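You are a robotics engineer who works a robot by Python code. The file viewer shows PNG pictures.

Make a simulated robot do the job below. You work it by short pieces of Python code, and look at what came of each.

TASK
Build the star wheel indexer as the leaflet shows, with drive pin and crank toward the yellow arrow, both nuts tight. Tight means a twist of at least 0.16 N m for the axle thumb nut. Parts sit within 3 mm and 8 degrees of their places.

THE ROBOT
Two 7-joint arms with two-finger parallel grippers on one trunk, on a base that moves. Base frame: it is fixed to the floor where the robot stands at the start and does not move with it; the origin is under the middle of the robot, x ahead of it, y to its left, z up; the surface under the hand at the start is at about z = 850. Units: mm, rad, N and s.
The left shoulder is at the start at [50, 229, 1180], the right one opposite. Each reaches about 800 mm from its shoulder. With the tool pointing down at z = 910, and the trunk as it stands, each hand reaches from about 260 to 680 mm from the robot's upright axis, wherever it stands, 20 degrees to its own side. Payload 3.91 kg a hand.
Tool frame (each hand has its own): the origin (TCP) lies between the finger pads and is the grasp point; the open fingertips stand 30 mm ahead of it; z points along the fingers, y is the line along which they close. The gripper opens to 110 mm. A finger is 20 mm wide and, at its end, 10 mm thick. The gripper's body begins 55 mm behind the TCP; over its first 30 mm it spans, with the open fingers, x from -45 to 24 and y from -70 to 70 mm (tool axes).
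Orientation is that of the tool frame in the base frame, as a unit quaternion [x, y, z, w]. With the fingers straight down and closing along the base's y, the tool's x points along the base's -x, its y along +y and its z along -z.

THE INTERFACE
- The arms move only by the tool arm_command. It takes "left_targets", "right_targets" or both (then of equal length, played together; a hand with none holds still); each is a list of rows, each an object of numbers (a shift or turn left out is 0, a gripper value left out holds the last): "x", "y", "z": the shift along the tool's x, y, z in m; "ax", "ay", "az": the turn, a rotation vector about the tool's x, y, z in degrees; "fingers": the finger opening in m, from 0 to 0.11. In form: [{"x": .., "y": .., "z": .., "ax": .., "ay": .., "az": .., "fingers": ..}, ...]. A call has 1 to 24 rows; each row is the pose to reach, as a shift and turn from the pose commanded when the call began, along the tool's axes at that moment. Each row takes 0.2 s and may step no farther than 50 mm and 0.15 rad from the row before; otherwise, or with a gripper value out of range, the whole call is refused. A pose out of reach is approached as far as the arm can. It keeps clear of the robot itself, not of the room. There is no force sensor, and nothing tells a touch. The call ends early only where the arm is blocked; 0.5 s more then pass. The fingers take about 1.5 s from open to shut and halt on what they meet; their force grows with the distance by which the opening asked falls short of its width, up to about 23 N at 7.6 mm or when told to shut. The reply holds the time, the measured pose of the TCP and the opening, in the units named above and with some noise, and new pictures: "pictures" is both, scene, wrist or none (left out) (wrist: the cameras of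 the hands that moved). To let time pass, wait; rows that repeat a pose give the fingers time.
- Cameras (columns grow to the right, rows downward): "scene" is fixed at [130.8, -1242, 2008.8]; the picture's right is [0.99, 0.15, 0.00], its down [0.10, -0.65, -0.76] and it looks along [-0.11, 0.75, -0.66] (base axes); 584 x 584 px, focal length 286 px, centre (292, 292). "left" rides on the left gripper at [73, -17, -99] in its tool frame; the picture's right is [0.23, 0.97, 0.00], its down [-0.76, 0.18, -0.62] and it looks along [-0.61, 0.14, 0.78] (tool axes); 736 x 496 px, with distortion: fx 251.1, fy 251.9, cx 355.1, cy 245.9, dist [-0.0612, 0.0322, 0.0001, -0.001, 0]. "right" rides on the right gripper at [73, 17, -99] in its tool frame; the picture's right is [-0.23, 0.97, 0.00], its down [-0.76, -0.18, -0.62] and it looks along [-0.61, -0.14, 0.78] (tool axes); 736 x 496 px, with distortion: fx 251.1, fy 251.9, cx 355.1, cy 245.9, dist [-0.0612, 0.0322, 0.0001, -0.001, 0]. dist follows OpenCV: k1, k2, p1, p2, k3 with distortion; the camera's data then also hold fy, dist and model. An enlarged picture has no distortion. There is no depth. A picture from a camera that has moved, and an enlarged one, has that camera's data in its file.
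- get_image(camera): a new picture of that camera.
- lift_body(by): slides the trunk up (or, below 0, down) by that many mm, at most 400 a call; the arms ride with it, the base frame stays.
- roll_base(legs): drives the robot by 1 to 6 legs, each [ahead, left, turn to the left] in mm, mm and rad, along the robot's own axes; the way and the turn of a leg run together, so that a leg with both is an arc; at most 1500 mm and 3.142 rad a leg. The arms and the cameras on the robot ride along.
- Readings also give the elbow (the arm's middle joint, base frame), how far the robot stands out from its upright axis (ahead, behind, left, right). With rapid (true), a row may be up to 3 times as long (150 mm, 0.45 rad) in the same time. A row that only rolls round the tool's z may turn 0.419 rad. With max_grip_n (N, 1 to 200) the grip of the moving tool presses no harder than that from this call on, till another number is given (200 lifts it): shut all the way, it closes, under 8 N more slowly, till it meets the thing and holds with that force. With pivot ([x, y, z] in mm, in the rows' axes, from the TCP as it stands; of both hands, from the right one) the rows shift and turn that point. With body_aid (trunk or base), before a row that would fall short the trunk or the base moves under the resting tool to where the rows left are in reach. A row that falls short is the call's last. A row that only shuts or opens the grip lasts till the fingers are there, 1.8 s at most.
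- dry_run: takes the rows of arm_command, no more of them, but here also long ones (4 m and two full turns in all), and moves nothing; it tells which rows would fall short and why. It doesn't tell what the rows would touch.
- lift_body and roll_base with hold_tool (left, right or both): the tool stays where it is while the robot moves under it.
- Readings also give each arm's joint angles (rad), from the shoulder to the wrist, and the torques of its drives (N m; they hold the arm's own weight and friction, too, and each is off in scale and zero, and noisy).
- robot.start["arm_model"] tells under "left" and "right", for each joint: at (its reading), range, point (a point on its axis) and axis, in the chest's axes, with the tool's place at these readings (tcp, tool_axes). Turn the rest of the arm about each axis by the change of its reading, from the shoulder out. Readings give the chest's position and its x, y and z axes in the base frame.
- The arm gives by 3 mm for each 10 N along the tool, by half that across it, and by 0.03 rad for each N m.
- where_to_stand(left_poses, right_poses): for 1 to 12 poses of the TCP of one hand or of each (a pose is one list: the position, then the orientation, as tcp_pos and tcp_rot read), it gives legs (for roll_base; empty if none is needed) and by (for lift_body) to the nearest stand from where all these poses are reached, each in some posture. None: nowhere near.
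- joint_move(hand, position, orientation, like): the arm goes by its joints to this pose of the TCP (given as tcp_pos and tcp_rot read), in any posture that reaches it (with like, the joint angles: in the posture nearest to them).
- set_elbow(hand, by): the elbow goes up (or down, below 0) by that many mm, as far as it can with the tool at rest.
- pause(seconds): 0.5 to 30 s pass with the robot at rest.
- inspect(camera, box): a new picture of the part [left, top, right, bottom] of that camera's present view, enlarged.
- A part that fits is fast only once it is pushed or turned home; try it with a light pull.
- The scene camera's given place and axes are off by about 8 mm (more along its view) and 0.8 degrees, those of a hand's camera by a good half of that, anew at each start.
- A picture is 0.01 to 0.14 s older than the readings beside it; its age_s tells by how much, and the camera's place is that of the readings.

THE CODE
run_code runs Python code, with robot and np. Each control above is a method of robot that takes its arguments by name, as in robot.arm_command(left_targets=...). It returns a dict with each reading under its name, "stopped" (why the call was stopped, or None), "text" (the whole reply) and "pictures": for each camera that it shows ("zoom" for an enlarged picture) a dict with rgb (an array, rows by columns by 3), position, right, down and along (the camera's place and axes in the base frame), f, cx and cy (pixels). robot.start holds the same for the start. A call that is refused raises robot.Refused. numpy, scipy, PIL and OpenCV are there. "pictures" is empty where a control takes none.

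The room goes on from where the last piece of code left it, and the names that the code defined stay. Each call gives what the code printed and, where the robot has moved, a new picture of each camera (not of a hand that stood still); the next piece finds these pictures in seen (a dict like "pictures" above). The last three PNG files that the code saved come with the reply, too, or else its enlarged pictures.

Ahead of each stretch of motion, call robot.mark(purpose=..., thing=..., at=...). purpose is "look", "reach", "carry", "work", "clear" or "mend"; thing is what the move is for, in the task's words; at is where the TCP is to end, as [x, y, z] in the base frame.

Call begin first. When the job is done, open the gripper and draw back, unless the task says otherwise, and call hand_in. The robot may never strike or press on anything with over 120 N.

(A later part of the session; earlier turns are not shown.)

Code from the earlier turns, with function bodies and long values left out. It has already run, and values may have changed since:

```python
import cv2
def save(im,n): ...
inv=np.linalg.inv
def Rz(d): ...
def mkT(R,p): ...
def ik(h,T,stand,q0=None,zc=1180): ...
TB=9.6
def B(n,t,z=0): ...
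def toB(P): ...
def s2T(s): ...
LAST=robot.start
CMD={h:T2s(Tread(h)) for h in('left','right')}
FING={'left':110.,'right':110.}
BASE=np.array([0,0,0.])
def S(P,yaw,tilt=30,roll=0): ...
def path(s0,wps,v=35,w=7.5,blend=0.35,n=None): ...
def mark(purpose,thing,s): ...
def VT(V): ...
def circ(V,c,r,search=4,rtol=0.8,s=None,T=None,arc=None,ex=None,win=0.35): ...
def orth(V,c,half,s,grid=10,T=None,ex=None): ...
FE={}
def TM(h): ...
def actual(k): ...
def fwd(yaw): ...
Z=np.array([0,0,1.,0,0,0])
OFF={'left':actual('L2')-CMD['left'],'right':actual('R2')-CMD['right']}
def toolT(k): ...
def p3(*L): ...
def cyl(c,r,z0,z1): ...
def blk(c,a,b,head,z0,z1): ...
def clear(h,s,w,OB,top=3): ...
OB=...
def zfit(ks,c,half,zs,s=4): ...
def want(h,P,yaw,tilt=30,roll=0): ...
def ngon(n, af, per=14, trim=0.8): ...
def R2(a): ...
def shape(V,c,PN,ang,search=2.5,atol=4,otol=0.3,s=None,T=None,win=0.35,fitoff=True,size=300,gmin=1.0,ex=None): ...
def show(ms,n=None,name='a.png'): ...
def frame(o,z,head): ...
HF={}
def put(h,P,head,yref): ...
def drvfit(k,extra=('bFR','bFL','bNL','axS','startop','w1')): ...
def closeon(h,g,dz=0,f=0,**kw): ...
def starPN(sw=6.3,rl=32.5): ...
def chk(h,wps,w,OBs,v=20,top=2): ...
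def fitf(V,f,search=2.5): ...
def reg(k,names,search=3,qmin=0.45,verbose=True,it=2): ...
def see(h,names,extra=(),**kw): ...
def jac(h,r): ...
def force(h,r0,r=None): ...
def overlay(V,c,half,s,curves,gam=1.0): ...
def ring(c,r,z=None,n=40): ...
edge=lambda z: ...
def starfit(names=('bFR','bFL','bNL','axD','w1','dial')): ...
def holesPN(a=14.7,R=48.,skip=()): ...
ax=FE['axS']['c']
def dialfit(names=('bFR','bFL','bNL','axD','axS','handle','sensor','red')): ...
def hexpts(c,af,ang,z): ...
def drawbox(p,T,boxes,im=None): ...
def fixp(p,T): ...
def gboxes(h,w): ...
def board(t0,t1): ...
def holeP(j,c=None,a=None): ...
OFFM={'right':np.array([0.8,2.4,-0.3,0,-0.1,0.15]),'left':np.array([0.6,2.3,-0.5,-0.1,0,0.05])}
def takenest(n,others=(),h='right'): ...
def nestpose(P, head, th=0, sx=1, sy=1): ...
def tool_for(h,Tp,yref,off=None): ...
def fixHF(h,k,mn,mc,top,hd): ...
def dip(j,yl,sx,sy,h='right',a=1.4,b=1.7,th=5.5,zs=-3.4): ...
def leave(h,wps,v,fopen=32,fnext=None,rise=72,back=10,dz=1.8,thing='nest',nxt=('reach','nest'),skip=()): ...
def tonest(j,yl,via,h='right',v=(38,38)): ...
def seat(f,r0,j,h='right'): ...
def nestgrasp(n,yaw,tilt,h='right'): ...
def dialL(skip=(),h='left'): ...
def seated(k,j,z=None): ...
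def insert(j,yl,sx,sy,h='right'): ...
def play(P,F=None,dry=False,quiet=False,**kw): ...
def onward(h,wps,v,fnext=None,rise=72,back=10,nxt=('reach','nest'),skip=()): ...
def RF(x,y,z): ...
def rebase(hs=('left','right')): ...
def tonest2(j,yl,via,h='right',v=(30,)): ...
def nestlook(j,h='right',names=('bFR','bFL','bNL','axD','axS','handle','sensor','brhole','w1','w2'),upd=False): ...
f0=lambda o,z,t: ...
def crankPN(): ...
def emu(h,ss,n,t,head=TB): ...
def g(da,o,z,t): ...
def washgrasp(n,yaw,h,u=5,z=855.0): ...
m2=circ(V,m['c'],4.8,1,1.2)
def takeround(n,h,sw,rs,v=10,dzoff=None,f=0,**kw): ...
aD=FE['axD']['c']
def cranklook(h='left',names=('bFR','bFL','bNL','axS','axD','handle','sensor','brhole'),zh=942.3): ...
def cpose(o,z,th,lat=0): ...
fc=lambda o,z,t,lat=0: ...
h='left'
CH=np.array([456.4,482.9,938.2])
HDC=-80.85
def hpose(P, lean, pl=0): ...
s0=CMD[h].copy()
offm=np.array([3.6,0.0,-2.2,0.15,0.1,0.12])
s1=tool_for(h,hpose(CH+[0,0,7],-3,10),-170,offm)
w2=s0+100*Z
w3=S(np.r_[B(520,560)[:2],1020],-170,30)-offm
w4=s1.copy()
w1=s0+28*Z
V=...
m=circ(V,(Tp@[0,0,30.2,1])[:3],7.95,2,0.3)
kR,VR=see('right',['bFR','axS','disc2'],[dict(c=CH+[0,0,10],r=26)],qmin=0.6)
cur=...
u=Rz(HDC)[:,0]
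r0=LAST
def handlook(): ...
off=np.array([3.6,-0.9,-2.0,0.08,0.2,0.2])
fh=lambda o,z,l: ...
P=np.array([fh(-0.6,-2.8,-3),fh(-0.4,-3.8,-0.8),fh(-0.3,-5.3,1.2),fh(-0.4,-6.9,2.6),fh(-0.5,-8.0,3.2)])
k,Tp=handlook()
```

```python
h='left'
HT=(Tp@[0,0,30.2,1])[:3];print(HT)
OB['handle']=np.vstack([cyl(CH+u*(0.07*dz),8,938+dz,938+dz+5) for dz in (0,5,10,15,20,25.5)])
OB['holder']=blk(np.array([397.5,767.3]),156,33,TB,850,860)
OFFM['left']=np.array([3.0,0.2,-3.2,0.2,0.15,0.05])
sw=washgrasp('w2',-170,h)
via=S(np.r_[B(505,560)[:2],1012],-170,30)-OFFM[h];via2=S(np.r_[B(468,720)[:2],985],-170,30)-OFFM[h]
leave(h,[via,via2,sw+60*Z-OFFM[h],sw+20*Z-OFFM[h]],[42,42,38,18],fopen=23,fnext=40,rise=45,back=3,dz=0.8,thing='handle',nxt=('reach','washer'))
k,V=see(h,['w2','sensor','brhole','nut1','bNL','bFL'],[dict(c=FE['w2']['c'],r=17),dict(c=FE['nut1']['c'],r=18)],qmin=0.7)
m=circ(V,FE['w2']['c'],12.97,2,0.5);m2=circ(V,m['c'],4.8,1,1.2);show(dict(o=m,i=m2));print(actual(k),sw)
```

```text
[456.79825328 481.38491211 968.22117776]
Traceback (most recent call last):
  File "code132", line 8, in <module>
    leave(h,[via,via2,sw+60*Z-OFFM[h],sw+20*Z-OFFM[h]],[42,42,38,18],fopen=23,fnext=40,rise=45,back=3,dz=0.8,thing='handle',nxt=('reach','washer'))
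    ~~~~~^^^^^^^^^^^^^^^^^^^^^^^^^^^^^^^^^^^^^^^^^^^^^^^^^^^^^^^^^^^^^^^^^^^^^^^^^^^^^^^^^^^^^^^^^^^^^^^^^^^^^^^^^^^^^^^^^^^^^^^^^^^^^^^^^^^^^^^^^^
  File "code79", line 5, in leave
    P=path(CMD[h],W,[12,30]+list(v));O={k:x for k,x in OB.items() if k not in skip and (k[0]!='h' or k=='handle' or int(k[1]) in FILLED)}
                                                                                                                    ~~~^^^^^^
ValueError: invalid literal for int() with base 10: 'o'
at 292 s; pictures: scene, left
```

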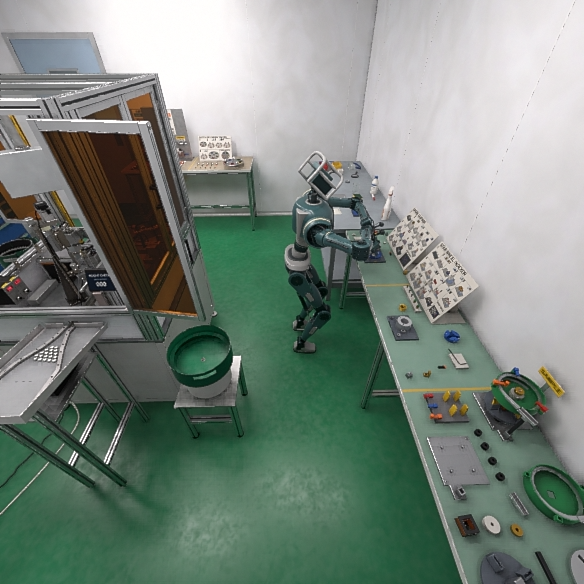

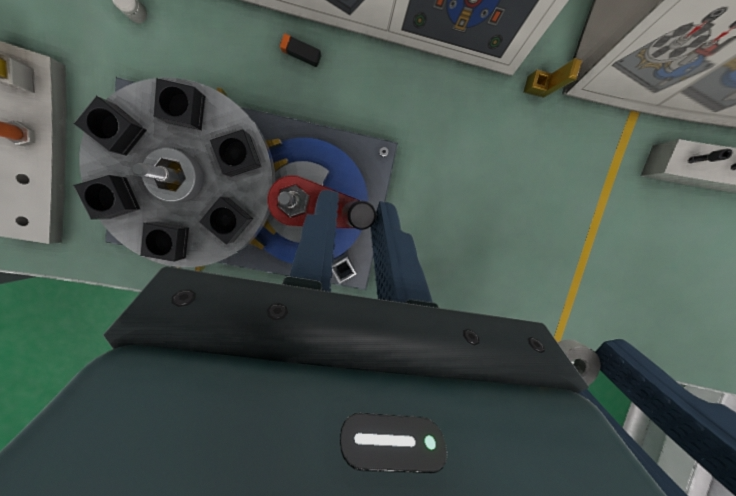

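```python
def onward(h,wps,v,fnext=None,rise=72,back=10,nxt=('reach','nest'),skip=(),side=(0,0),first=20,fat=0.5):
    s0=CMD[h].copy();up=s0+rise*Z;up[:3]-=back*fwd(s0[3]);w0=s0+first*Z;w0[:2]+=side;up[:2]+=side;W=[w0,up]+list(wps);fo=FING[h]
    P=path(CMD[h],W,[12,30]+list(v));O={k:x for k,x in OB.items() if k not in skip};m=int(len(P)*fat)
    cl=sorted((clear(h,s+(OFF[h] if i<4 else OFFM[h]),fo if i<m or not fnext else fnext,O,1)[0],i) for i,s in enumerate(P) if i>1);print('clearance',cl[:3],len(P));assert cl[0][0][0]>1.0
    OFF[h]=OFFM[h].copy()
    mark(nxt[0],nxt[1],W[-1]);play({h:P},{h:[None]*m+[fnext]*(len(P)-m)} if fnext else None)
def leave(h,wps,v,fopen=32,dz=1.0,thing='nest',rise=72,**kw):
    s0=CMD[h].copy();s0[2]+=dz;mark('clear',thing,s0+rise*Z);play({h:np.array([s0,s0])},{h:[None,fopen]},quiet=True)
    onward(h,wps,v,rise=rise,**kw)
onward(h,[via,via2,sw+60*Z-OFFM[h],sw+20*Z-OFFM[h]],[42,42,38,18],fnext=40,rise=45,back=3,nxt=('reach','washer'),side=1.5*u[:2],first=24)
k,V=see(h,['w2','sensor','brhole','nut1','bNL','bFL'],[dict(c=FE['w2']['c'],r=17),dict(c=FE['nut1']['c'],r=18)],qmin=0.7)
m=circ(V,FE['w2']['c'],12.97,2,0.5);m2=circ(V,m['c'],4.8,1,1.2);show(dict(o=m,i=m2));print(actual(k),sw)
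```

```text
clearance [((12.6, 'handle', 'tip1'), 2), ((18.0, 'holder', 'tip1'), 16), ((21.6, 'holder', 'tip1'), 15)] 17
left t=295.9 at [ 327.   816.5  873.7 -170.1   30.    -0.1] err [ 3.39 -1.46 -4.47  0.08  0.18 -0.03] w 39.8 q [1.101, 1.503, -1.562, 2.304, 0.74, -0.96, -2.046] tq [5.58, 3.3, 3.99, 1.7, -0.48, 0.26, 0.04] elb [-12.3, 966.9, 1163.0] chest [-11.2, 421.8, 1181.7]
L182 reg [ 0.6 -0.5  0.8  0.5  0.1 -0.2] {'w2': (0.3, np.float64(0.97)), 'sensor': (0.1, np.float64(0.92)), 'nut1': (0.2, np.float64(0.83)), 'bFL': (0.3, np.float64(0.73))} off [ 3.21 -1.8  -4.55  0.11  0.02 -0.02]
o [321.66 817.34 856.46] r/off 13.02 q 0.97 
i [321.66 817.78 856.46] r/off 5.01 q 0.65 
[ 326.80887859  816.17567918  873.65341026 -170.08646804   29.87446622   -0.07025854] [ 326.60052507  818.17506814  855.         -170.           30.            0.        ]
at 296 s; pictures: scene, left, a.png
```

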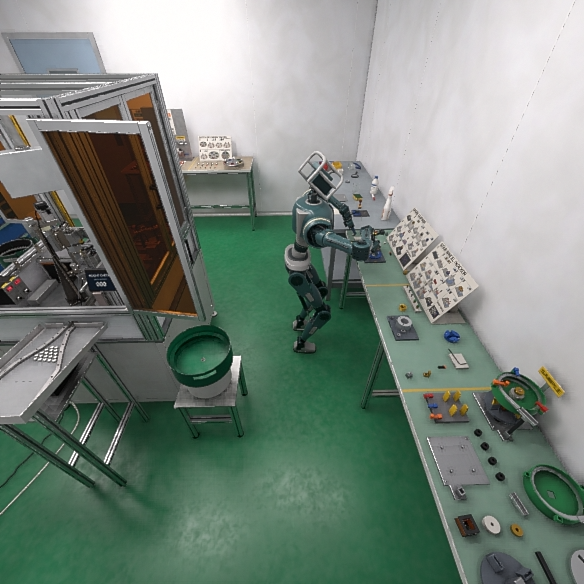

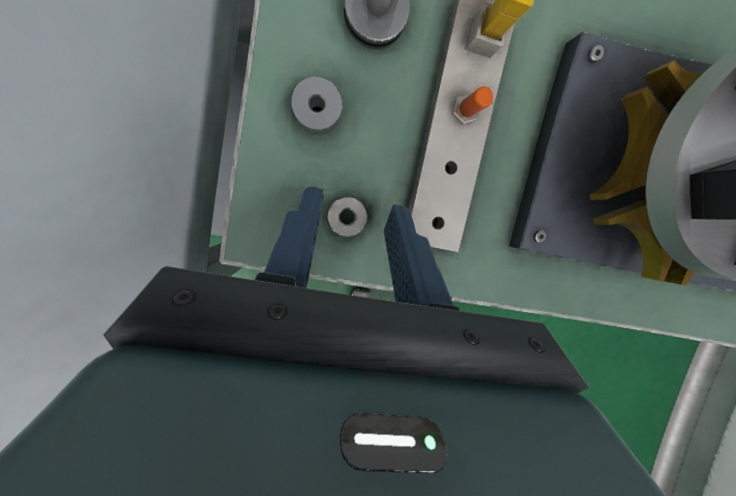

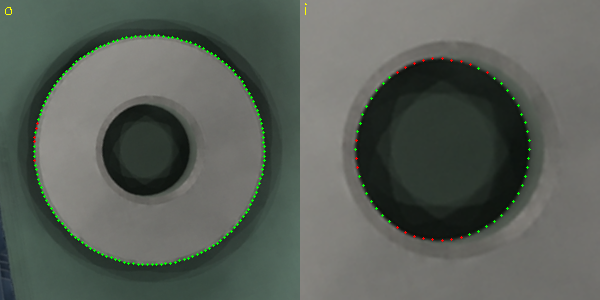

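```python
OFF[h][1]=0.6
k=takeround('w2','left',sw,(22,28),dzoff=-3.8)
FE['w2_old']=FE.pop('w2')
kR,VR=see('right',['bFR','axS','axD','disc2'],[dict(c=CH+[0,0,15],r=30),dict(c=np.r_[aD[:2],945],r=22)],qmin=0.6)
m=circ(VR,HT,7.95,3,0.3);print(m['c'],m['r'],m['q'])
save(orth(VR,np.r_[aD[0]+4,aD[1]-12,950],48,9,10),'a.png')
```

```text
left t=297.1 at [ 326.1  816.   855.8 -170.1   30.    -0.1] err [ 2.69 -1.56 -2.97  0.08  0.18 -0.03] w 39.8 q [1.063, 1.482, -1.585, 2.274, 0.679, -0.927, -2.011] tq [5.39, 3.78, 3.72, 1.57, -0.52, 0.33, 0.06] elb [-5.3, 963.9, 1154.8] chest [-11.2, 421.8, 1181.7]
L183 reg [ 0.6  0.1  0.2 -0.2  0.3  0. ] {'w2': (0.1, np.float64(0.86))} off [ 2.77 -0.79 -2.56  0.08  0.21 -0.08]
r 13.05 g [-3.64 -1.29 27.64] tip [ 326.2  816.8  856.2 -170.1   30.1   -0.1]
left t=298.0 at [ 327.2  817.1  856.1 -170.1   30.    -0.1] err [ 4.01 -1.73 -2.67  0.08  0.18 -0.03] w 25.2 q [1.063, 1.484, -1.585, 2.272, 0.679, -0.923, -2.014] tq [5.85, 4.13, 3.96, 1.56, -0.43, 0.19, 0.0] elb [-5.3, 963.9, 1154.8] chest [-11.2, 421.8, 1181.7]
R184 reg [ 0.1 -0.  -0.5 -0.2 -0.9  0.2] {'bFR': (1.1, np.float64(1.0)), 'axS': (0.6, np.float64(0.87)), 'axD': (0.2, np.float64(0.87)), 'disc2': (1.5, np.float64(0.72))} off [ 1.3   0.27 -0.24  0.67 -0.17 -0.17]
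[457.11711507 481.04239168 968.22117776] 8.181186433550192 0.4842105263157895
at 298 s; pictures: scene, left, a.png
```

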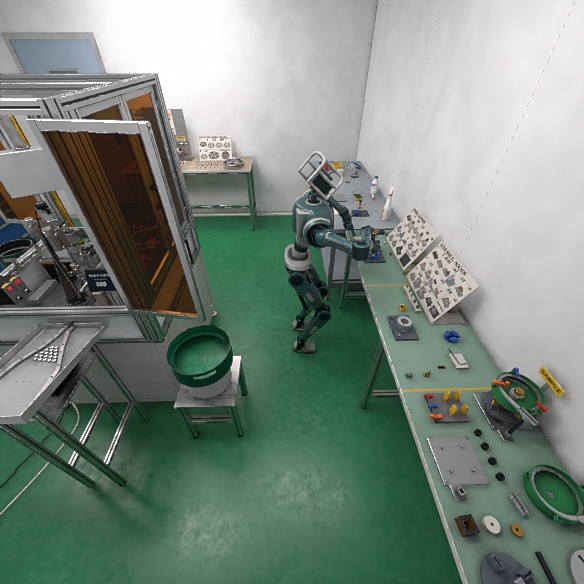

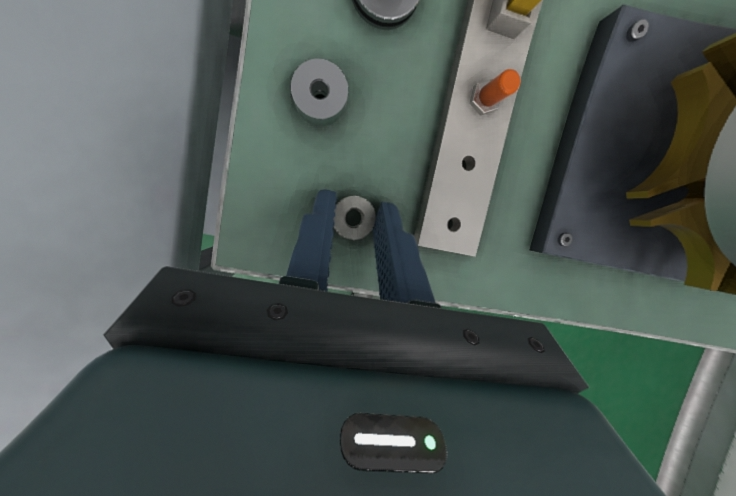

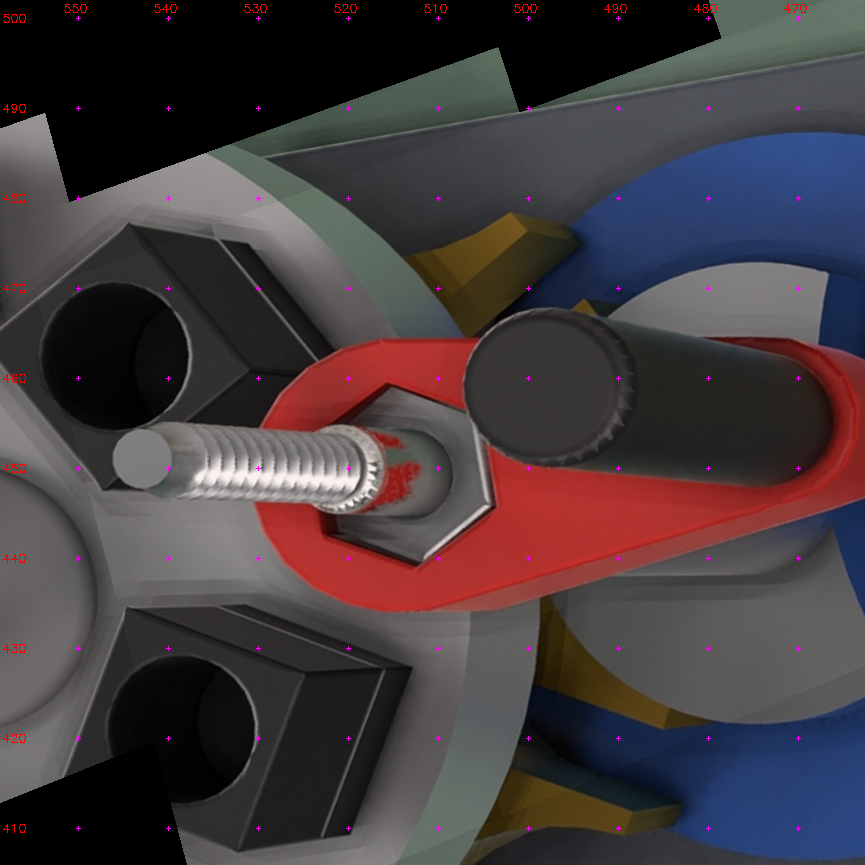

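```python
h='right';O={k:x for k,x in OB.items() if k not in('axD',)}
for yw in range(150,300,10):
    s=tool_for(h,frame(np.r_[aD[:2],949.6],[0,0,1],yw-180),yw,np.zeros(6))
    print(yw,clear(h,s,33,O,2),ik(h,s2T(s),BASE,LAST['right_joint angles'],1182)[:2])
```

```text
150 [(2.2, 'crank', 'tip1'), (3.7, 'handle', 'tip1')] (array([ 1.69, -0.06, -1.84,  1.5 ,  1.3 , -1.63, -0.9 ]), 0.0)
160 [(2.1, 'handle', 'tip1'), (2.3, 'crank', 'tip1')] (array([ 1.69, -0.  , -1.83,  1.59,  1.23, -1.57, -1.02]), 0.0)
170 [(2.5, 'crank', 'tip1'), (3.1, 'handle', 'mid1')] (array([ 1.69,  0.05, -1.82,  1.66,  1.18, -1.51, -1.15]), 0.0)
180 [(2.6, 'crank', 'tip1'), (3.1, 'handle', 'up1')] (array([ 1.69,  0.11, -1.82,  1.73,  1.13, -1.44, -1.29]), 0.0)
190 [(0.7, 'handle', 'up1'), (2.6, 'crank', 'tip1')] (array([ 1.68,  0.17, -1.82,  1.79,  1.09, -1.35, -1.44]), 0.0)
200 [(-0.3, 'handle', 'up1'), (2.4, 'crank', 'tip1')] (array([ 1.68,  0.23, -1.82,  1.83,  1.08, -1.26, -1.61]), 0.0)
210 [(-2.3, 'handle', 'up1'), (2.3, 'crank', 'tip1')] (array([ 1.68,  0.28, -1.82,  1.85,  1.09, -1.16, -1.79]), 0.0)
220 [(-1.2, 'handle', 'up1'), (2.2, 'crank', 'tip1')] (array([ 1.68,  0.33, -1.83,  1.86,  1.12, -1.06, -1.99]), 0.0)
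230 [(2.2, 'crank', 'tip1'), (2.4, 'handle', 'up1')] (array([ 1.68,  0.37, -1.83,  1.85,  1.19, -0.97, -2.22]), 0.0)
240 [(2.2, 'crank', 'tip1'), (5.2, 'drv', 'tip1')] (array([ 1.67,  0.4 , -1.82,  1.83,  1.3 , -0.9 , -2.49]), 0.0)
250 [(2.3, 'crank', 'tip1'), (5.1, 'drv', 'tip-1')] (array([ 1.7 ,  0.41, -1.86,  1.79,  1.46, -0.81, -2.77]), 0.0)
260 [(2.5, 'crank', 'tip1'), (5.0, 'drv', 'tip1')] (array([ 1.72,  0.42, -1.88,  1.76,  1.57, -0.78, -3.  ]), 7.6)
270 [(2.6, 'crank', 'tip1'), (5.2, 'drv', 'tip1')] (array([ 1.85,  0.37, -2.05,  1.81,  1.57, -0.62, -3.  ]), 34.2)
280 [(2.6, 'crank', 'tip1'), (5.1, 'drv', 'tip-1')] (array([ 2.03,  0.26, -2.31,  1.86,  1.57, -0.33, -3.  ]), 58.2)
290 [(2.4, 'crank', 'tip1'), (5.1, 'drv', 'tip1')] (array([ 2.  ,  0.17, -2.35,  1.5 , -0.39,  0.69, -1.21]), 0.0)
at 298 s; pictures: none, as the robot has not moved
```

```python
def roundlook(h,names,r,target,rin=None,zin=0,extra=(),fix=True,qmin=0.7,half=20):
    Tp=s2T(CMD[h]+OFF[h])@HF[h]
    k,V=see(h,names,[dict(c=Tp[:3,3],r=r+4)]+list(extra),qmin=qmin)
    Tp=toolT(k)@HF[h];m=circ(V,Tp[:3,3],r,2.5,0.4);d=m['c']-Tp[:3,3]
    print('part',Tp[:3,3].round(2),'seen shift',d.round(2),'r %.2f q %.2f'%(m['r'],m['q']),'axis',(Tp[:2,2]*57.3).round(2))
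    if fix and m['q']>0.45:HF[h]=inv(toolT(k))@mkT(Tp[:3,:3],m['c']);Tp=toolT(k)@HF[h]
    print('part - target',(Tp[:3,3]-target).round(2))
    save(overlay(V,Tp[:3,3],half,400/half,[(ring(Tp[:3,3],r),(0,255,0)),(ring(target,3),(255,255,0))],0.8),'a.png');return k,V,Tp
yw=243
tgt=lambda z,off=None:tool_for(h,frame(np.r_[aD[:2],z],[0,0,1],yw-180),yw,off)
s1=tgt(981,OFFM[h]);via=s1+16*Z;via[:2]+=[-4,-12]
P=path(CMD[h],[via,s1],[35,12]);print([(s2T(s+OFFM[h])@HF[h])[:3,3].round(0) for s in P]);print(min(clear(h,s+OFFM[h],26,OB,1)[0] for s in P))
mark('carry','washer',tgt(950));play({h:P});OFF[h]=OFFM[h].copy()
k,V,Tp=roundlook(h,['axD','axS','bFR','bFL','bNL','sensor','brhole'],12.97,aD,extra=[dict(c=np.array([413,468,880.]),r=22)])
```

```text
[array([424., 352., 991.]), array([428., 380., 992.]), array([432., 410., 993.]), array([436., 441., 994.]), array([440., 471., 995.]), array([444., 496., 995.]), array([447., 513., 991.]), array([449., 521., 984.]), array([450., 523., 981.])]
(11.5, 'axD', 'tip1')
right t=300.3 at [455.5 528.2 979.8 243.6  30.   -0.6] err [ 3.01  1.33 -1.41  0.61 -0.15 -0.25] w 24.9 q [1.733, 0.436, -1.791, 1.824, 1.435, -0.911, -2.628] tq [13.11, 0.66, 7.72, -1.87, -0.13, 0.62, -0.07] elb [371.4, 137.3, 1220.7] chest [-12.3, 421.9, 1179.1]
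R185 reg [-0.1 -0.   0.1 -0.2 -0.2  0.7] {'axD': (0.6, np.float64(0.78)), 'axS': (0.5, np.float64(0.72)), 'bFR': (0.2, np.float64(0.75)), 'bFL': (0.3, np.float64(0.98))} off [ 3.23  1.53 -2.25  0.52 -0.09 -0.15]
part [452.53 521.95 979.35] seen shift [0.25 0.74 0.  ] r 13.04 q 0.54 axis [ 0.21 -0.14]
part - target [ 2.74  0.03 11.93]
at 300 s; pictures: scene, right, a.png
```

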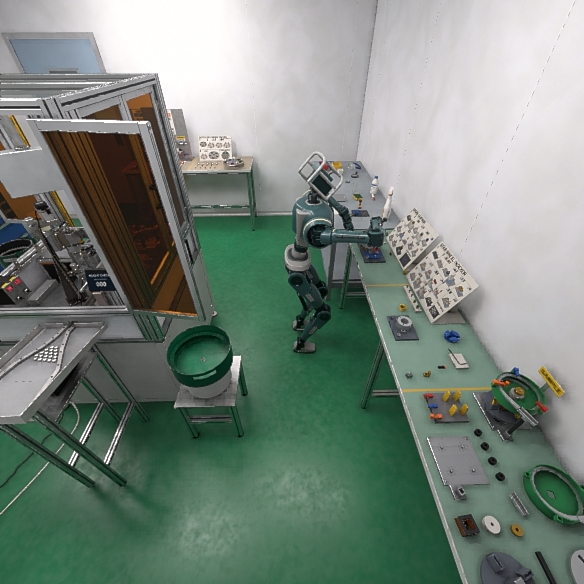

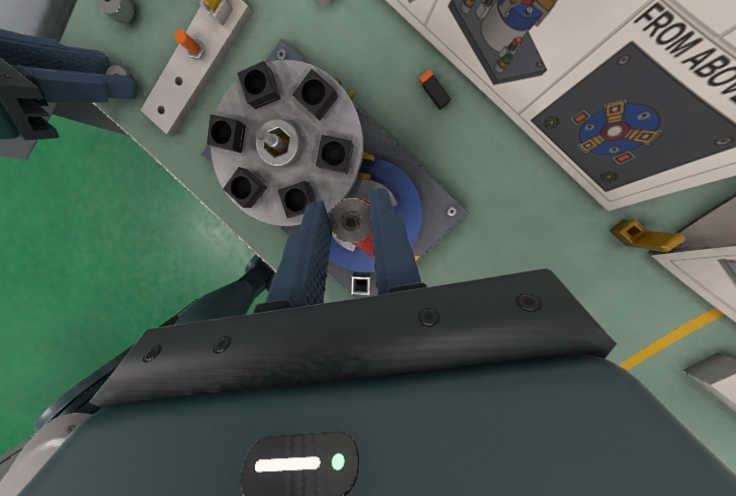

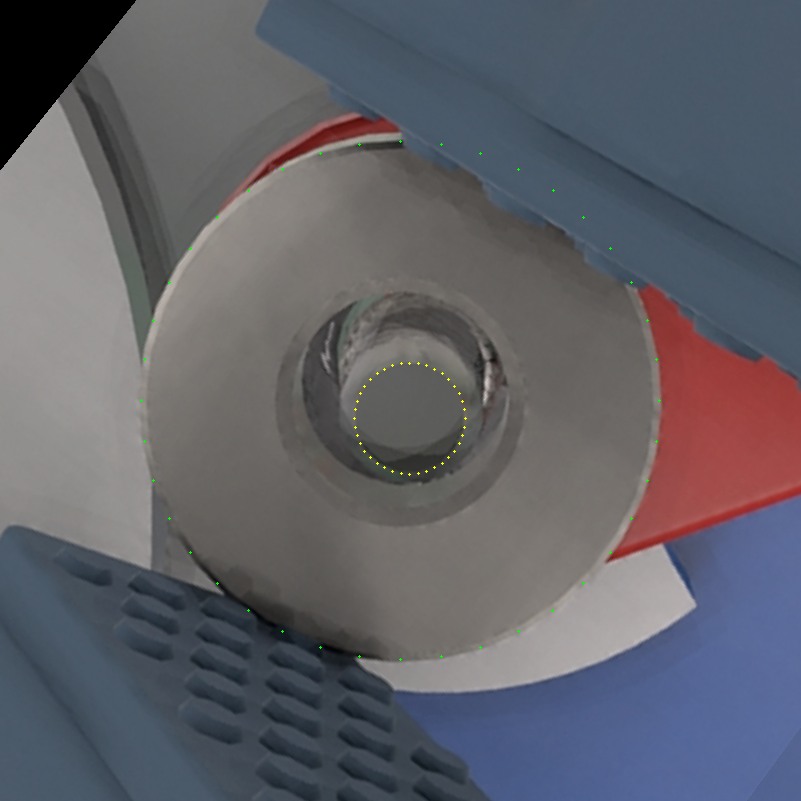

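```python
off=OFF[h].copy();off[0]+=0.3
P=np.array([tgt(z,off) for z in (977.5,974,968,962,957,953.5,951.5)])
r0=LAST;play({h:P});print('force',force(h,r0))
k,V,Tp=roundlook(h,['axD','axS','bFR','bFL','bNL'],12.97,aD,fix=False)
```

```text
right t=301.8 at [450.9 528.9 955.5 242.9  30.5   0.1] err [1.36 2.09 2.08 0.47 0.44 0.23] w 24.9 q [1.696, 0.426, -1.836, 1.841, 1.33, -0.869, -2.553] tq [12.01, -0.38, 6.03, 0.09, 0.37, 0.48, 0.02] elb [373.9, 138.4, 1214.5] chest [-13.8, 421.1, 1182.6]
force [2.9 0.1 2.9]
R186 reg [-0.2 -1.1 -0.3  0.1 -0.1  0.8] {'axS': (0.3, np.float64(0.83)), 'bFR': (0.2, np.float64(0.75))} off [2.29 2.19 1.57 0.52 0.49 0.19]
part [448.8  523.32 955.25] seen shift [0.03 0.01 0.  ] r 13.06 q 0.59 axis [-0.58 -0.36]
part - target [ -1.24   0.66 -12.17]
at 302 s; pictures: scene, right, a.png
```

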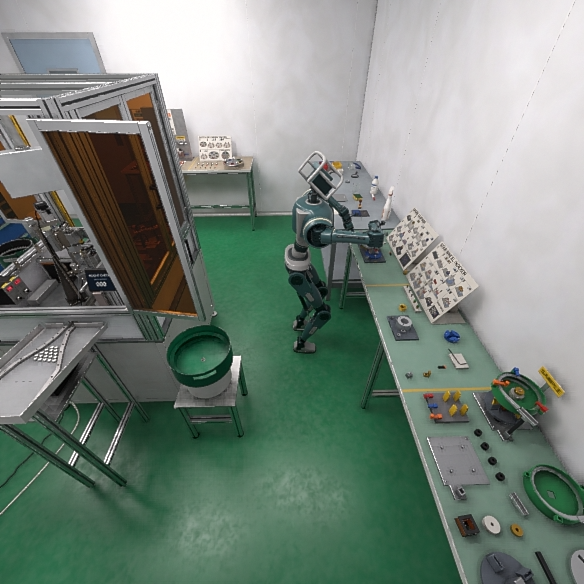

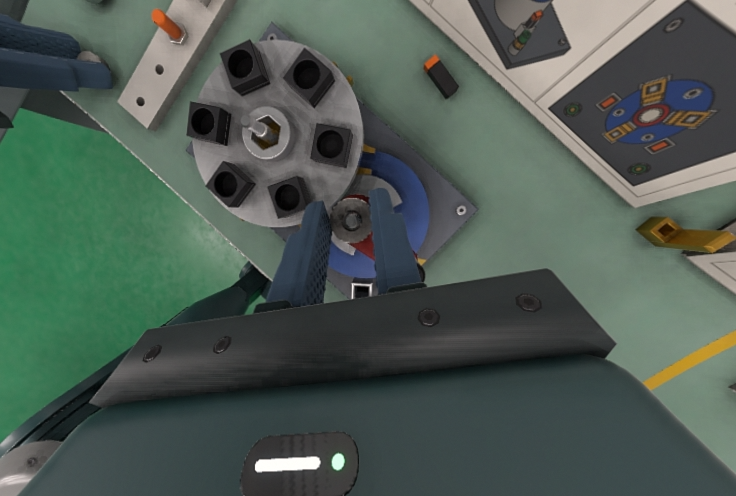

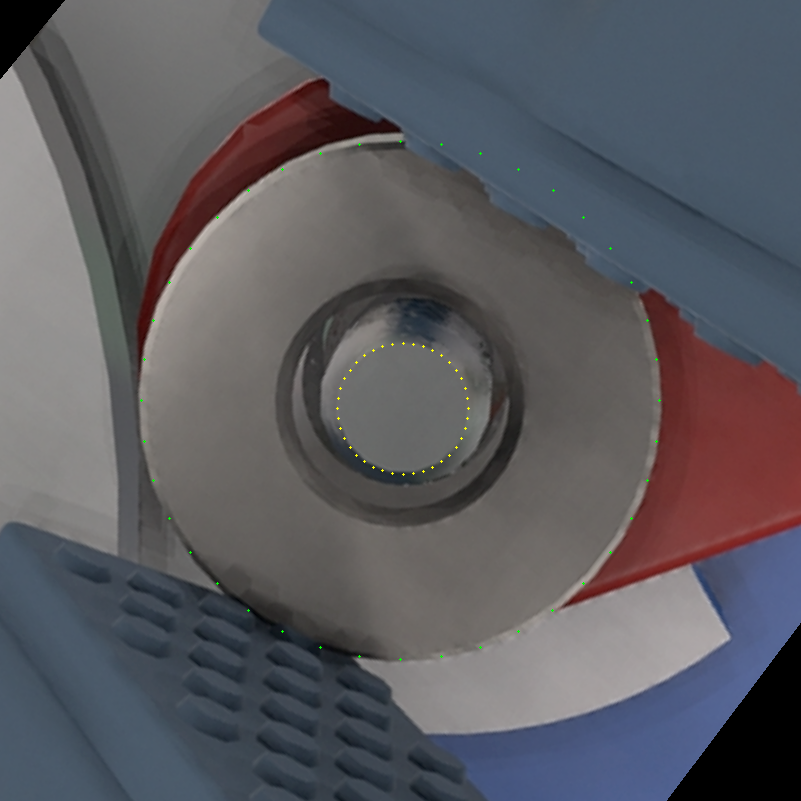

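```python
s0=CMD[h].copy();d=np.r_[1.24,-0.66,0,0,0,0]
P=np.array([s0+0.5*d+1.2*Z,s0+0.95*d+1.2*Z,s0+1.3*d+0.6*Z,s0+1.2*d-0.5*Z])
play({h:P});print('force',force(h,r0))
k,V,Tp=roundlook(h,['axD','axS','bFR','bFL','bNL'],12.97,aD,fix=False)
```

```text
right t=303.0 at [453.2 527.5 951.6 243.   30.4  -0.3] err [ 2.17  1.5  -1.26  0.56  0.27 -0.14] w 24.9 q [1.689, 0.428, -1.84, 1.834, 1.337, -0.866, -2.566] tq [13.37, 0.71, 7.24, -1.6, -0.22, 0.51, -0.1] elb [373.8, 136.8, 1209.8] chest [-13.8, 421.3, 1182.4]
force [-0.2  0.4  0.4]
R187 reg [ 0.7 -0.   0.3  0.9 -0.5 -0.2] {'axD': (0.4, np.float64(0.75)), 'axS': (0.3, np.float64(0.88)), 'bFR': (0.4, np.float64(0.72))} off [ 1.65  2.11 -2.03  0.56  0.15 -0.09]
part [449.65 522.45 951.19] seen shift [-0.04  0.02  0.  ] r 13.07 q 0.60 axis [-0.17 -0.19]
part - target [ -0.39  -0.21 -16.24]
at 303 s; pictures: scene, right, a.png
```

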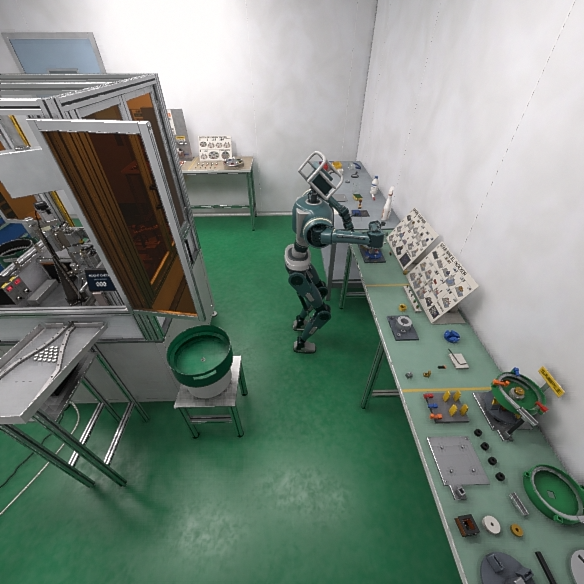

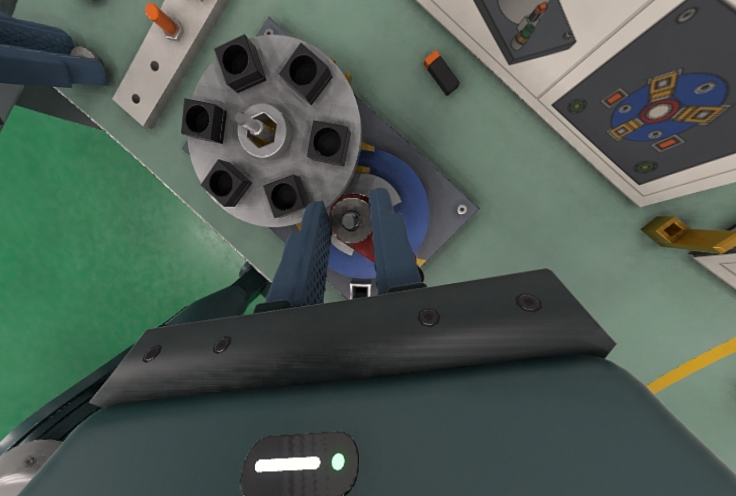

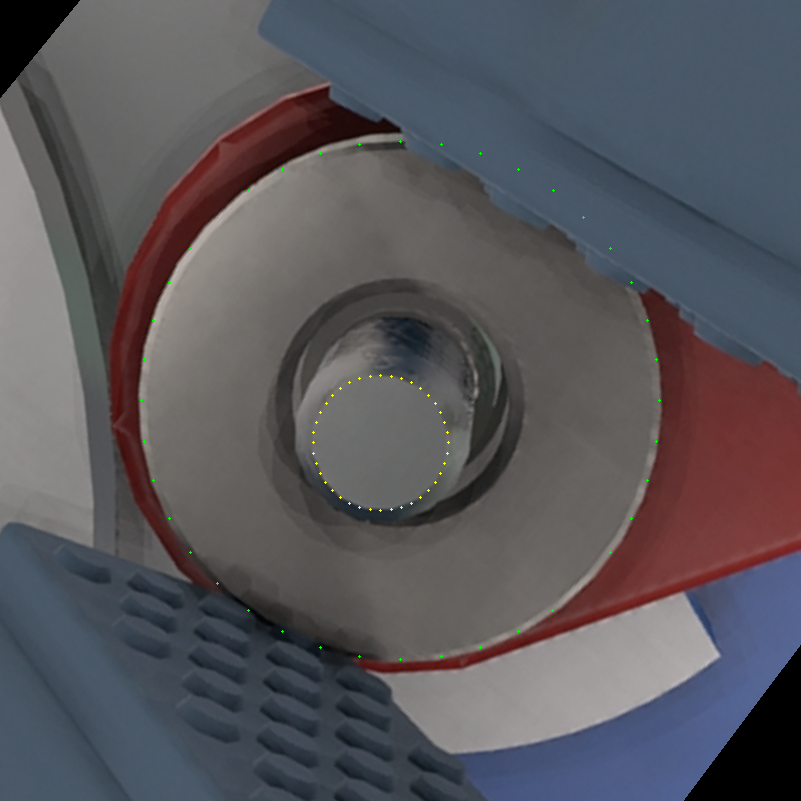

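```python
def pix(h,s,P):
    T=s2T(s)@TM(h);p=(inv(T)@np.r_[P,1])[:3];return T[:3,3].round(0),(np.array([355,246])+251*p[:2]/p[2]).round(0)
print(VT(V)[:3,:3].round(2))
for cand in (S(B(440,270,930),245,50),S(B(450,280,925),235,55),S(B(470,270,930),240,52),S(B(470,260,940),225,45)):
    c,p=pix('right',cand,np.r_[aD[:2],958]);print(cand.round(0),toB(c).round(0),np.hypot(*(c-aD)[:2]).round(0),p,pix('right',cand,np.r_[ax[:2],941])[1],pix('right',cand,np.r_[413,468,880])[1],pix('right',cand,FE['bFR']['c'])[1],ik('right',s2T(cand),BASE,LAST['right_joint angles'],1182))
```

```text
[[ 0.78 -0.6  -0.19]
 [-0.62 -0.79 -0.05]
 [-0.12  0.15 -0.98]]
[389. 340. 930. 245.  50.   0.] [ 427.  216. 1066.] 247.0 [267. -75.] [212. -85.] [306. 103.] [403.  45.] (array([ 1.69,  1.29, -2.16,  2.36,  0.93, -0.36, -2.76]), 0.0, array([ 219.,  -74., 1183.]))
[397. 351. 925. 235.  55.   0.] [ 420.  221. 1056.] 246.0 [232. -18.] [179. -16.] [288. 137.] [373.  73.] (array([ 1.19,  1.28, -1.74,  2.4 ,  0.36, -0.49, -2.25]), 0.0, array([ 215.,  -73., 1139.]))
[418. 345. 930. 240.  52.   0.] [ 450.  214. 1064.] 240.0 [219. -19.] [171. -29.] [275. 139.] [366.  76.] (array([ 1.43,  1.26, -1.89,  2.3 ,  0.81, -0.41, -2.63]), 0.0, array([ 225.,  -70., 1160.]))
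[420. 335. 940. 225.  45.   0.] [ 449.  221. 1080.] 234.0 [141.  10.] [80.  5.] [241. 154.] [311.  68.] (array([ 1.47,  1.2 , -1.84,  2.41,  0.65, -0.78, -2.21]), 0.0, array([ 242.,  -60., 1164.]))
at 303 s; pictures: none, as the robot has not moved
```

```python
for cand in (S(B(490,285,950),215,42,15),S(B(490,285,950),215,42,-15),S(B(470,290,945),225,52,-12),S(B(480,290,950),220,50,-15),S(B(480,295,940),220,50,-20)):
    c,p=pix('right',cand,np.r_[aD[:2],958]);print(cand.round(0),toB(c).round(0),np.hypot(*(c-aD)[:2]).round(0),p,pix('right',cand,np.r_[ax[:2],941])[1],pix('right',cand,np.r_[413,468,880])[1],pix('right',cand,FE['bFR']['c'])[1],ik('right',s2T(cand),BASE,LAST['right_joint angles'],1182))
for cand in (S(B(480,295,950),220,50,15),S(B(480,300,945),215,50,20),S(B(470,300,945),220,55,18)):
    c,p=pix('right',cand,np.r_[aD[:2],958]);print(cand.round(0),toB(c).round(0),np.hypot(*(c-aD)[:2]).round(0),p,pix('right',cand,np.r_[ax[:2],941])[1],pix('right',cand,np.r_[413,468,880])[1],pix('right',cand,FE['bFR']['c'])[1],ik('right',s2T(cand),BASE,LAST['right_joint angles'],1182))
```

```text
[436. 363. 950. 215.  42.  15.] [ 453.  286. 1092.] 172.0 [87. 47.] [-50.  21.] [216. 198.] [276. 100.] (array([ 1.56,  0.82, -1.88,  2.4 ,  0.54, -1.33, -1.91]), 0.0, array([ 326.,   22., 1173.]))
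[436. 363. 950. 215.  42. -15.] [ 486.  220. 1082.] 225.0 [182. 117.] [143. 121.] [284. 203.] [327. 102.] (array([ 1.48,  1.11, -1.76,  2.32,  0.85, -0.76, -2.01]), 0.0, array([ 266.,  -42., 1164.]))
[415. 364. 945. 225.  52. -12.] [ 452.  219. 1072.] 235.0 [219.  74.] [180.  80.] [298. 183.] [360.  98.] (array([ 1.28,  1.21, -1.7 ,  2.38,  0.57, -0.59, -2.07]), 0.0, array([ 236.,  -61., 1143.]))
[425. 366. 950. 220.  50. -15.] [ 464.  217. 1076.] 233.0 [211. 105.] [175. 111.] [297. 199.] [350. 109.] (array([ 1.32,  1.18, -1.69,  2.37,  0.62, -0.65, -1.98]), 0.0, array([ 245.,  -56., 1145.]))
[424. 371. 940. 220.  50. -20.] [ 469.  213. 1061.] 236.0 [213. 105.] [184. 115.] [303. 198.] [356. 100.] (array([ 1.25,  1.18, -1.66,  2.33,  0.64, -0.57, -1.98]), 0.0, array([ 242.,  -56., 1137.]))
[424. 371. 950. 220.  50.  15.] [ 428.  283. 1087.] 188.0 [160.  41.] [54. 17.] [242. 191.] [310. 115.] (array([ 1.41,  0.92, -1.84,  2.47,  0.27, -1.23, -1.97]), 0.0, array([ 305.,   -3., 1144.]))
[423. 376. 945. 215.  50.  20.] [ 421.  303. 1080.] 176.0 [134.  31.] [-6.  1.] [231. 196.] [295. 114.] (array([ 1.44,  0.77, -1.91,  2.45,  0.23, -1.45, -1.86]), 0.0, array([ 333.,   35., 1144.]))
[413. 374. 945. 220.  55.  18.] [ 404.  287. 1076.] 199.0 [184.  30.] [78.  7.] [249. 186.] [319. 120.] (array([ 1.31,  0.92, -1.87,  2.5 ,  0.05, -1.27, -1.95]), 0.0, array([ 301.,   -2., 1124.]))
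at 303 s; pictures: none, as the robot has not moved
```

```python
h='right';PARK=S(B(480,285,945),220,48,-15)
OB['axD']=np.vstack([cyl(aD,5,940,967.4),cyl(aD,12,880,942),cyl(aD,13,942,950)])
via=S(B(505,370,1000),232,36,-5)
leave(h,[via-OFFM[h],PARK-OFFM[h]],[35,30],fopen=33,dz=-1.3,thing='washer',rise=42,back=4,nxt=('clear','washer'))
kR,VR=see('right',['bFR','axS','axD','disc2'],[dict(c=np.r_[aD[:2],950],r=26),dict(c=CH+[0,0,15],r=22),dict(c=np.array([413,468,880.]),r=22)],qmin=0.6)
m=circ(VR,np.r_[aD[:2],950],12.97,3,0.1);print(m['c'],m['r'],m['q']);o=VT(VR)[:3,3]
def zof(V,m,axy):
    o=VT(V)[:3,3];d=m['c']-o;t=((axy[:2]-o[:2])@d[:2])/(d[:2]@d[:2]);p=o+t*d;return p[2].round(2),np.cross(d[:2]/np.linalg.norm(d[:2]),p[:2]-axy[:2]).round(2)
print(zof(VR,m,aD))
save(np.hstack([orth(VR,np.r_[aD[0]+4,aD[1]-12,950],48,8,10),cv2.resize(m['dbg'],(769,769))]),'a.png')
```

```text
clearance [((15.7, 'axD', 'tip-1'), 2), ((17.7, 'handle', 'tip1'), 3), ((30.1, 'handle', 'tip1'), 4)] 10
right t=306.2 at [425.1 361.5 947.9 220.3  48.2 -15.5] err [ 0.13  2.69  2.32  0.32  0.05 -0.42] w 32.9 q [1.452, 1.192, -1.829, 2.354, 0.686, -0.599, -2.002] tq [8.25, 1.36, 6.52, 0.84, -0.36, 0.59, -0.03] elb [247.5, -55.7, 1158.6] chest [-12.5, 420.6, 1182.9]
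R188 reg [ 0.1 -0.2 -0.2  0.   0.1  0.4] {'bFR': (0.9, np.float64(0.88)), 'axS': (0.0, np.float64(0.8)), 'axD': (0.3, np.float64(0.78)), 'disc2': (1.0, np.float64(0.72))} off [ 0.39  2.6   1.15  0.34  0.03 -0.41]
[450.137405   523.11221954 950.        ] 12.88985839507304 0.21935483870967742
(np.float64(950.24), np.float64(-0.05))
at 306 s; pictures: scene, right, a.png
```

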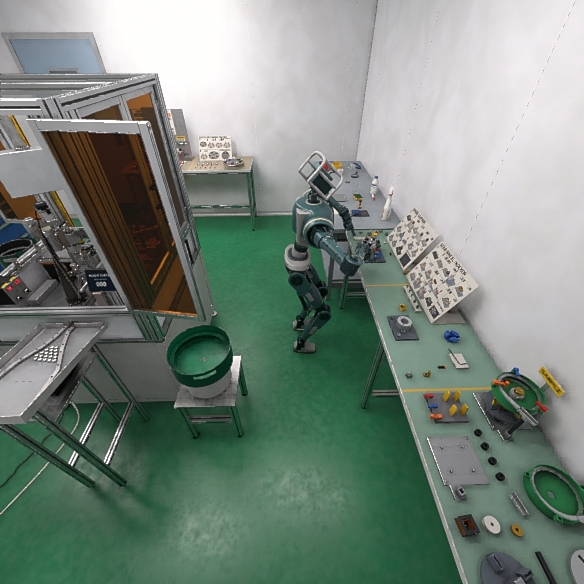

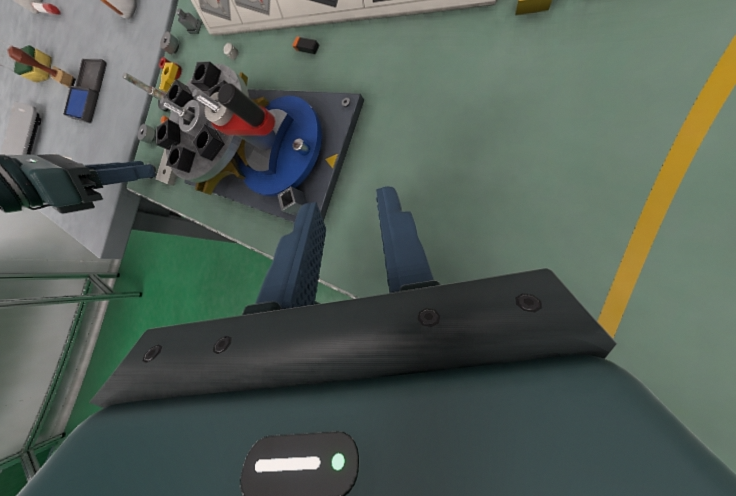

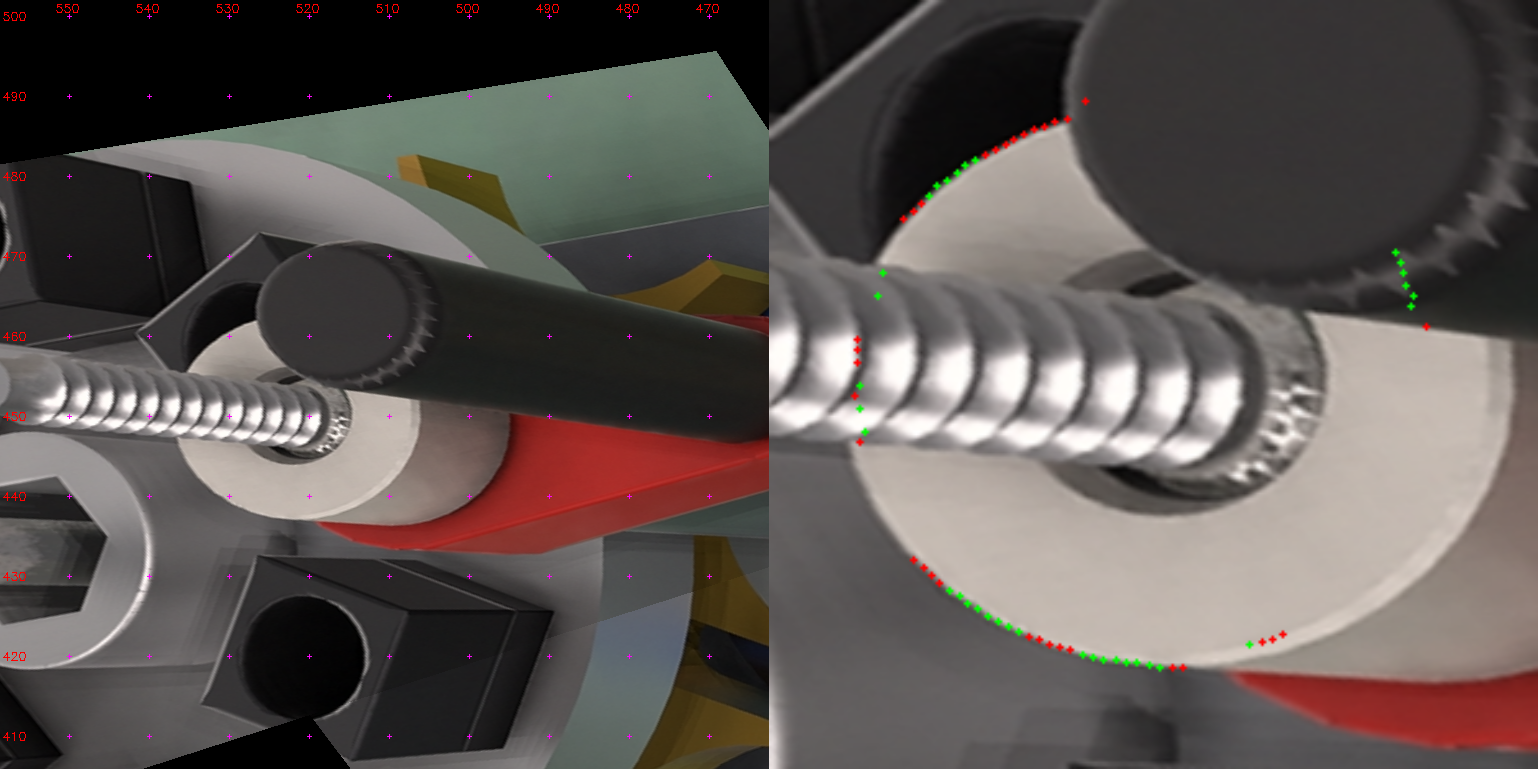

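```python
h='left';aS=FE['axS']['c'];yw=-170
tgt=lambda z,off=None,d=(0,0):tool_for(h,frame(np.r_[aS[:2]+d,z],[0,0,1],yw-180),yw,off)
offm=np.array([3.6,-0.2,-2.2,0.15,0.1,0.1])
s0=CMD[h].copy();s1=tgt(964,offm);via=s1+18*Z;via[:2]+=[-6,14]
w2_=s0+95*Z;w2_[:2]+=[18,-35]
P=path(s0,[s0+22*Z,w2_,via,s1],[14,35,40,12]);print([(s2T(s+offm)@HF[h])[:3,3].round(0) for s in P]);print(min(clear(h,s+offm,26,OB,1)[0] for s in P))
pc=min((round(float(np.linalg.norm(x-(s2T(s+offm)@HF[h]@[0,0,-4,1])[:3],axis=1).min()),1),kk) for s in P[1:-2] for kk,x in OB.items());print(pc);assert pc[0]>19
mark('carry','washer',tgt(933));play({h:P});OFF[h]=offm.copy()
k,V,Tp=roundlook(h,['axS','axD','bFR','bFL','bNL','sensor','brhole','nut1'],12.97,aS)
```

```text
[array([323., 818., 862.]), array([324., 816., 877.]), array([328., 807., 901.]), array([336., 792., 930.]), array([348., 769., 950.]), array([366., 738., 961.]), array([385., 703., 967.]), array([404., 669., 974.]), array([421., 639., 978.]), array([430., 621., 975.]), array([434., 614., 967.]), array([435., 611., 964.])]
(12.0, 'axS', 'tip-1')
(21.0, 'axS')
left t=308.8 at [ 437.5  611.9  963.1 -170.    30.    -0.1] err [ 2.1  -0.38 -2.85  0.14  0.07  0.18] w 25.2 q [1.396, 0.682, -1.473, 2.11, 0.93, -1.555, -1.717] tq [11.52, 0.35, 4.81, 0.52, -0.65, 0.17, -0.01] elb [219.8, 873.4, 1138.9] chest [-12.1, 421.3, 1181.8]
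L189 reg [ 0.8  0.2  0.6  0.3 -0.8 -0.6] {'axD': (0.4, np.float64(0.97)), 'bFR': (1.0, np.float64(0.77)), 'bFL': (0.4, np.float64(0.87)), 'bNL': (1.1, np.float64(0.93)), 'sensor': (0.8, np.float64(1.0)), 'brhole': (0.7, np.float64(1.0)), 'nut1': (0.4, np.float64(0.78))} off [ 2.57 -0.54 -2.96  0.13  0.04  0.21]
part [433.69 611.02 963.25] seen shift [ 0.07 -0.16  0.  ] r 13.03 q 0.61 axis [0.04 0.12]
part - target [-0.96 -0.5  12.87]
at 309 s; pictures: scene, left, a.png
```

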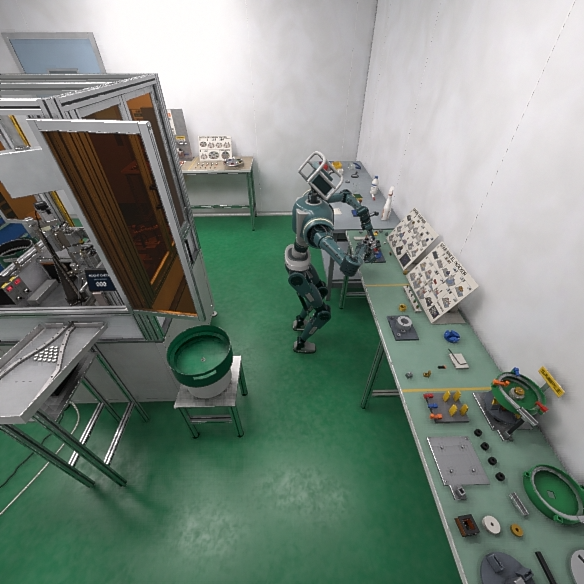

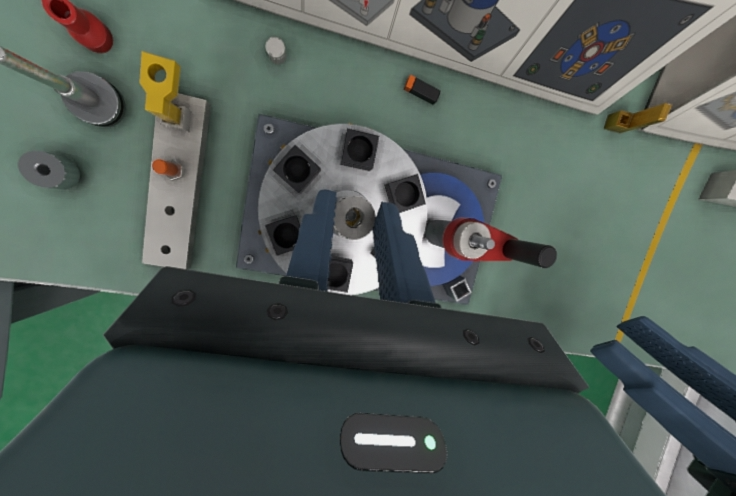

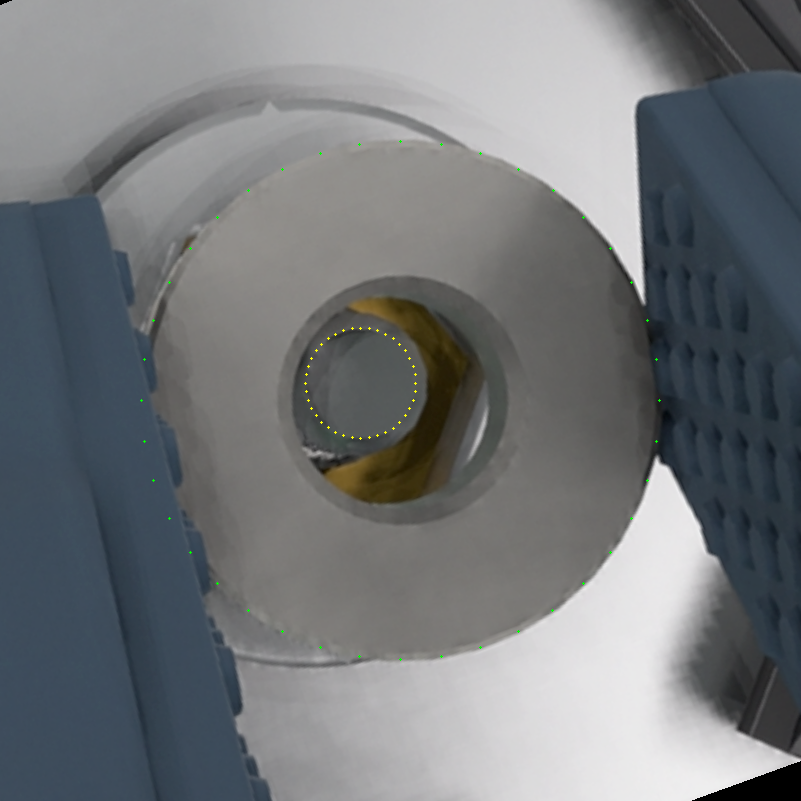

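```python
off=OFF[h].copy();off[:2]+=[0.3,0.3]
P=np.array([tgt(z,off) for z in (961,956,950,944,939.5,936.5,935)])
r0=LAST;play({h:P});print('force',force(h,r0))
k,V,Tp=roundlook(h,['axS','axD','bFR','bFL','bNL','sensor','brhole','nut1'],12.97,aS,fix=False)
```

```text
left t=310.4 at [ 438.6  611.6  936.3 -170.1   30.    -0.1] err [ 2.55 -0.9  -1.41  0.01  0.01  0.26] w 25.2 q [1.346, 0.682, -1.511, 2.094, 0.859, -1.511, -1.707] tq [11.59, 0.51, 4.84, 1.2, -0.68, 0.13, 0.02] elb [216.5, 870.7, 1124.1] chest [-12.1, 421.3, 1181.8]
force [ 0.9 -0.  -1. ]
L190 reg [ 0.3 -0.1 -0.9 -0.5  0.6 -0.3] {'axS': (0.5, np.float64(1.0)), 'axD': (0.2, np.float64(0.97)), 'bFR': (0.1, np.float64(0.87)), 'bFL': (0.8, np.float64(0.83)), 'bNL': (0.8, np.float64(0.9)), 'sensor': (0.5, np.float64(1.0)), 'brhole': (0.8, np.float64(0.96))} off [ 2.58 -0.46 -2.75  0.05 -0.02  0.24]
part [434.42 611.14 935.21] seen shift [-0.   -0.01  0.  ] r 13.05 q 0.59 axis [0.05 0.04]
part - target [ -0.3   -0.22 -15.16]
at 310 s; pictures: scene, left, a.png
```

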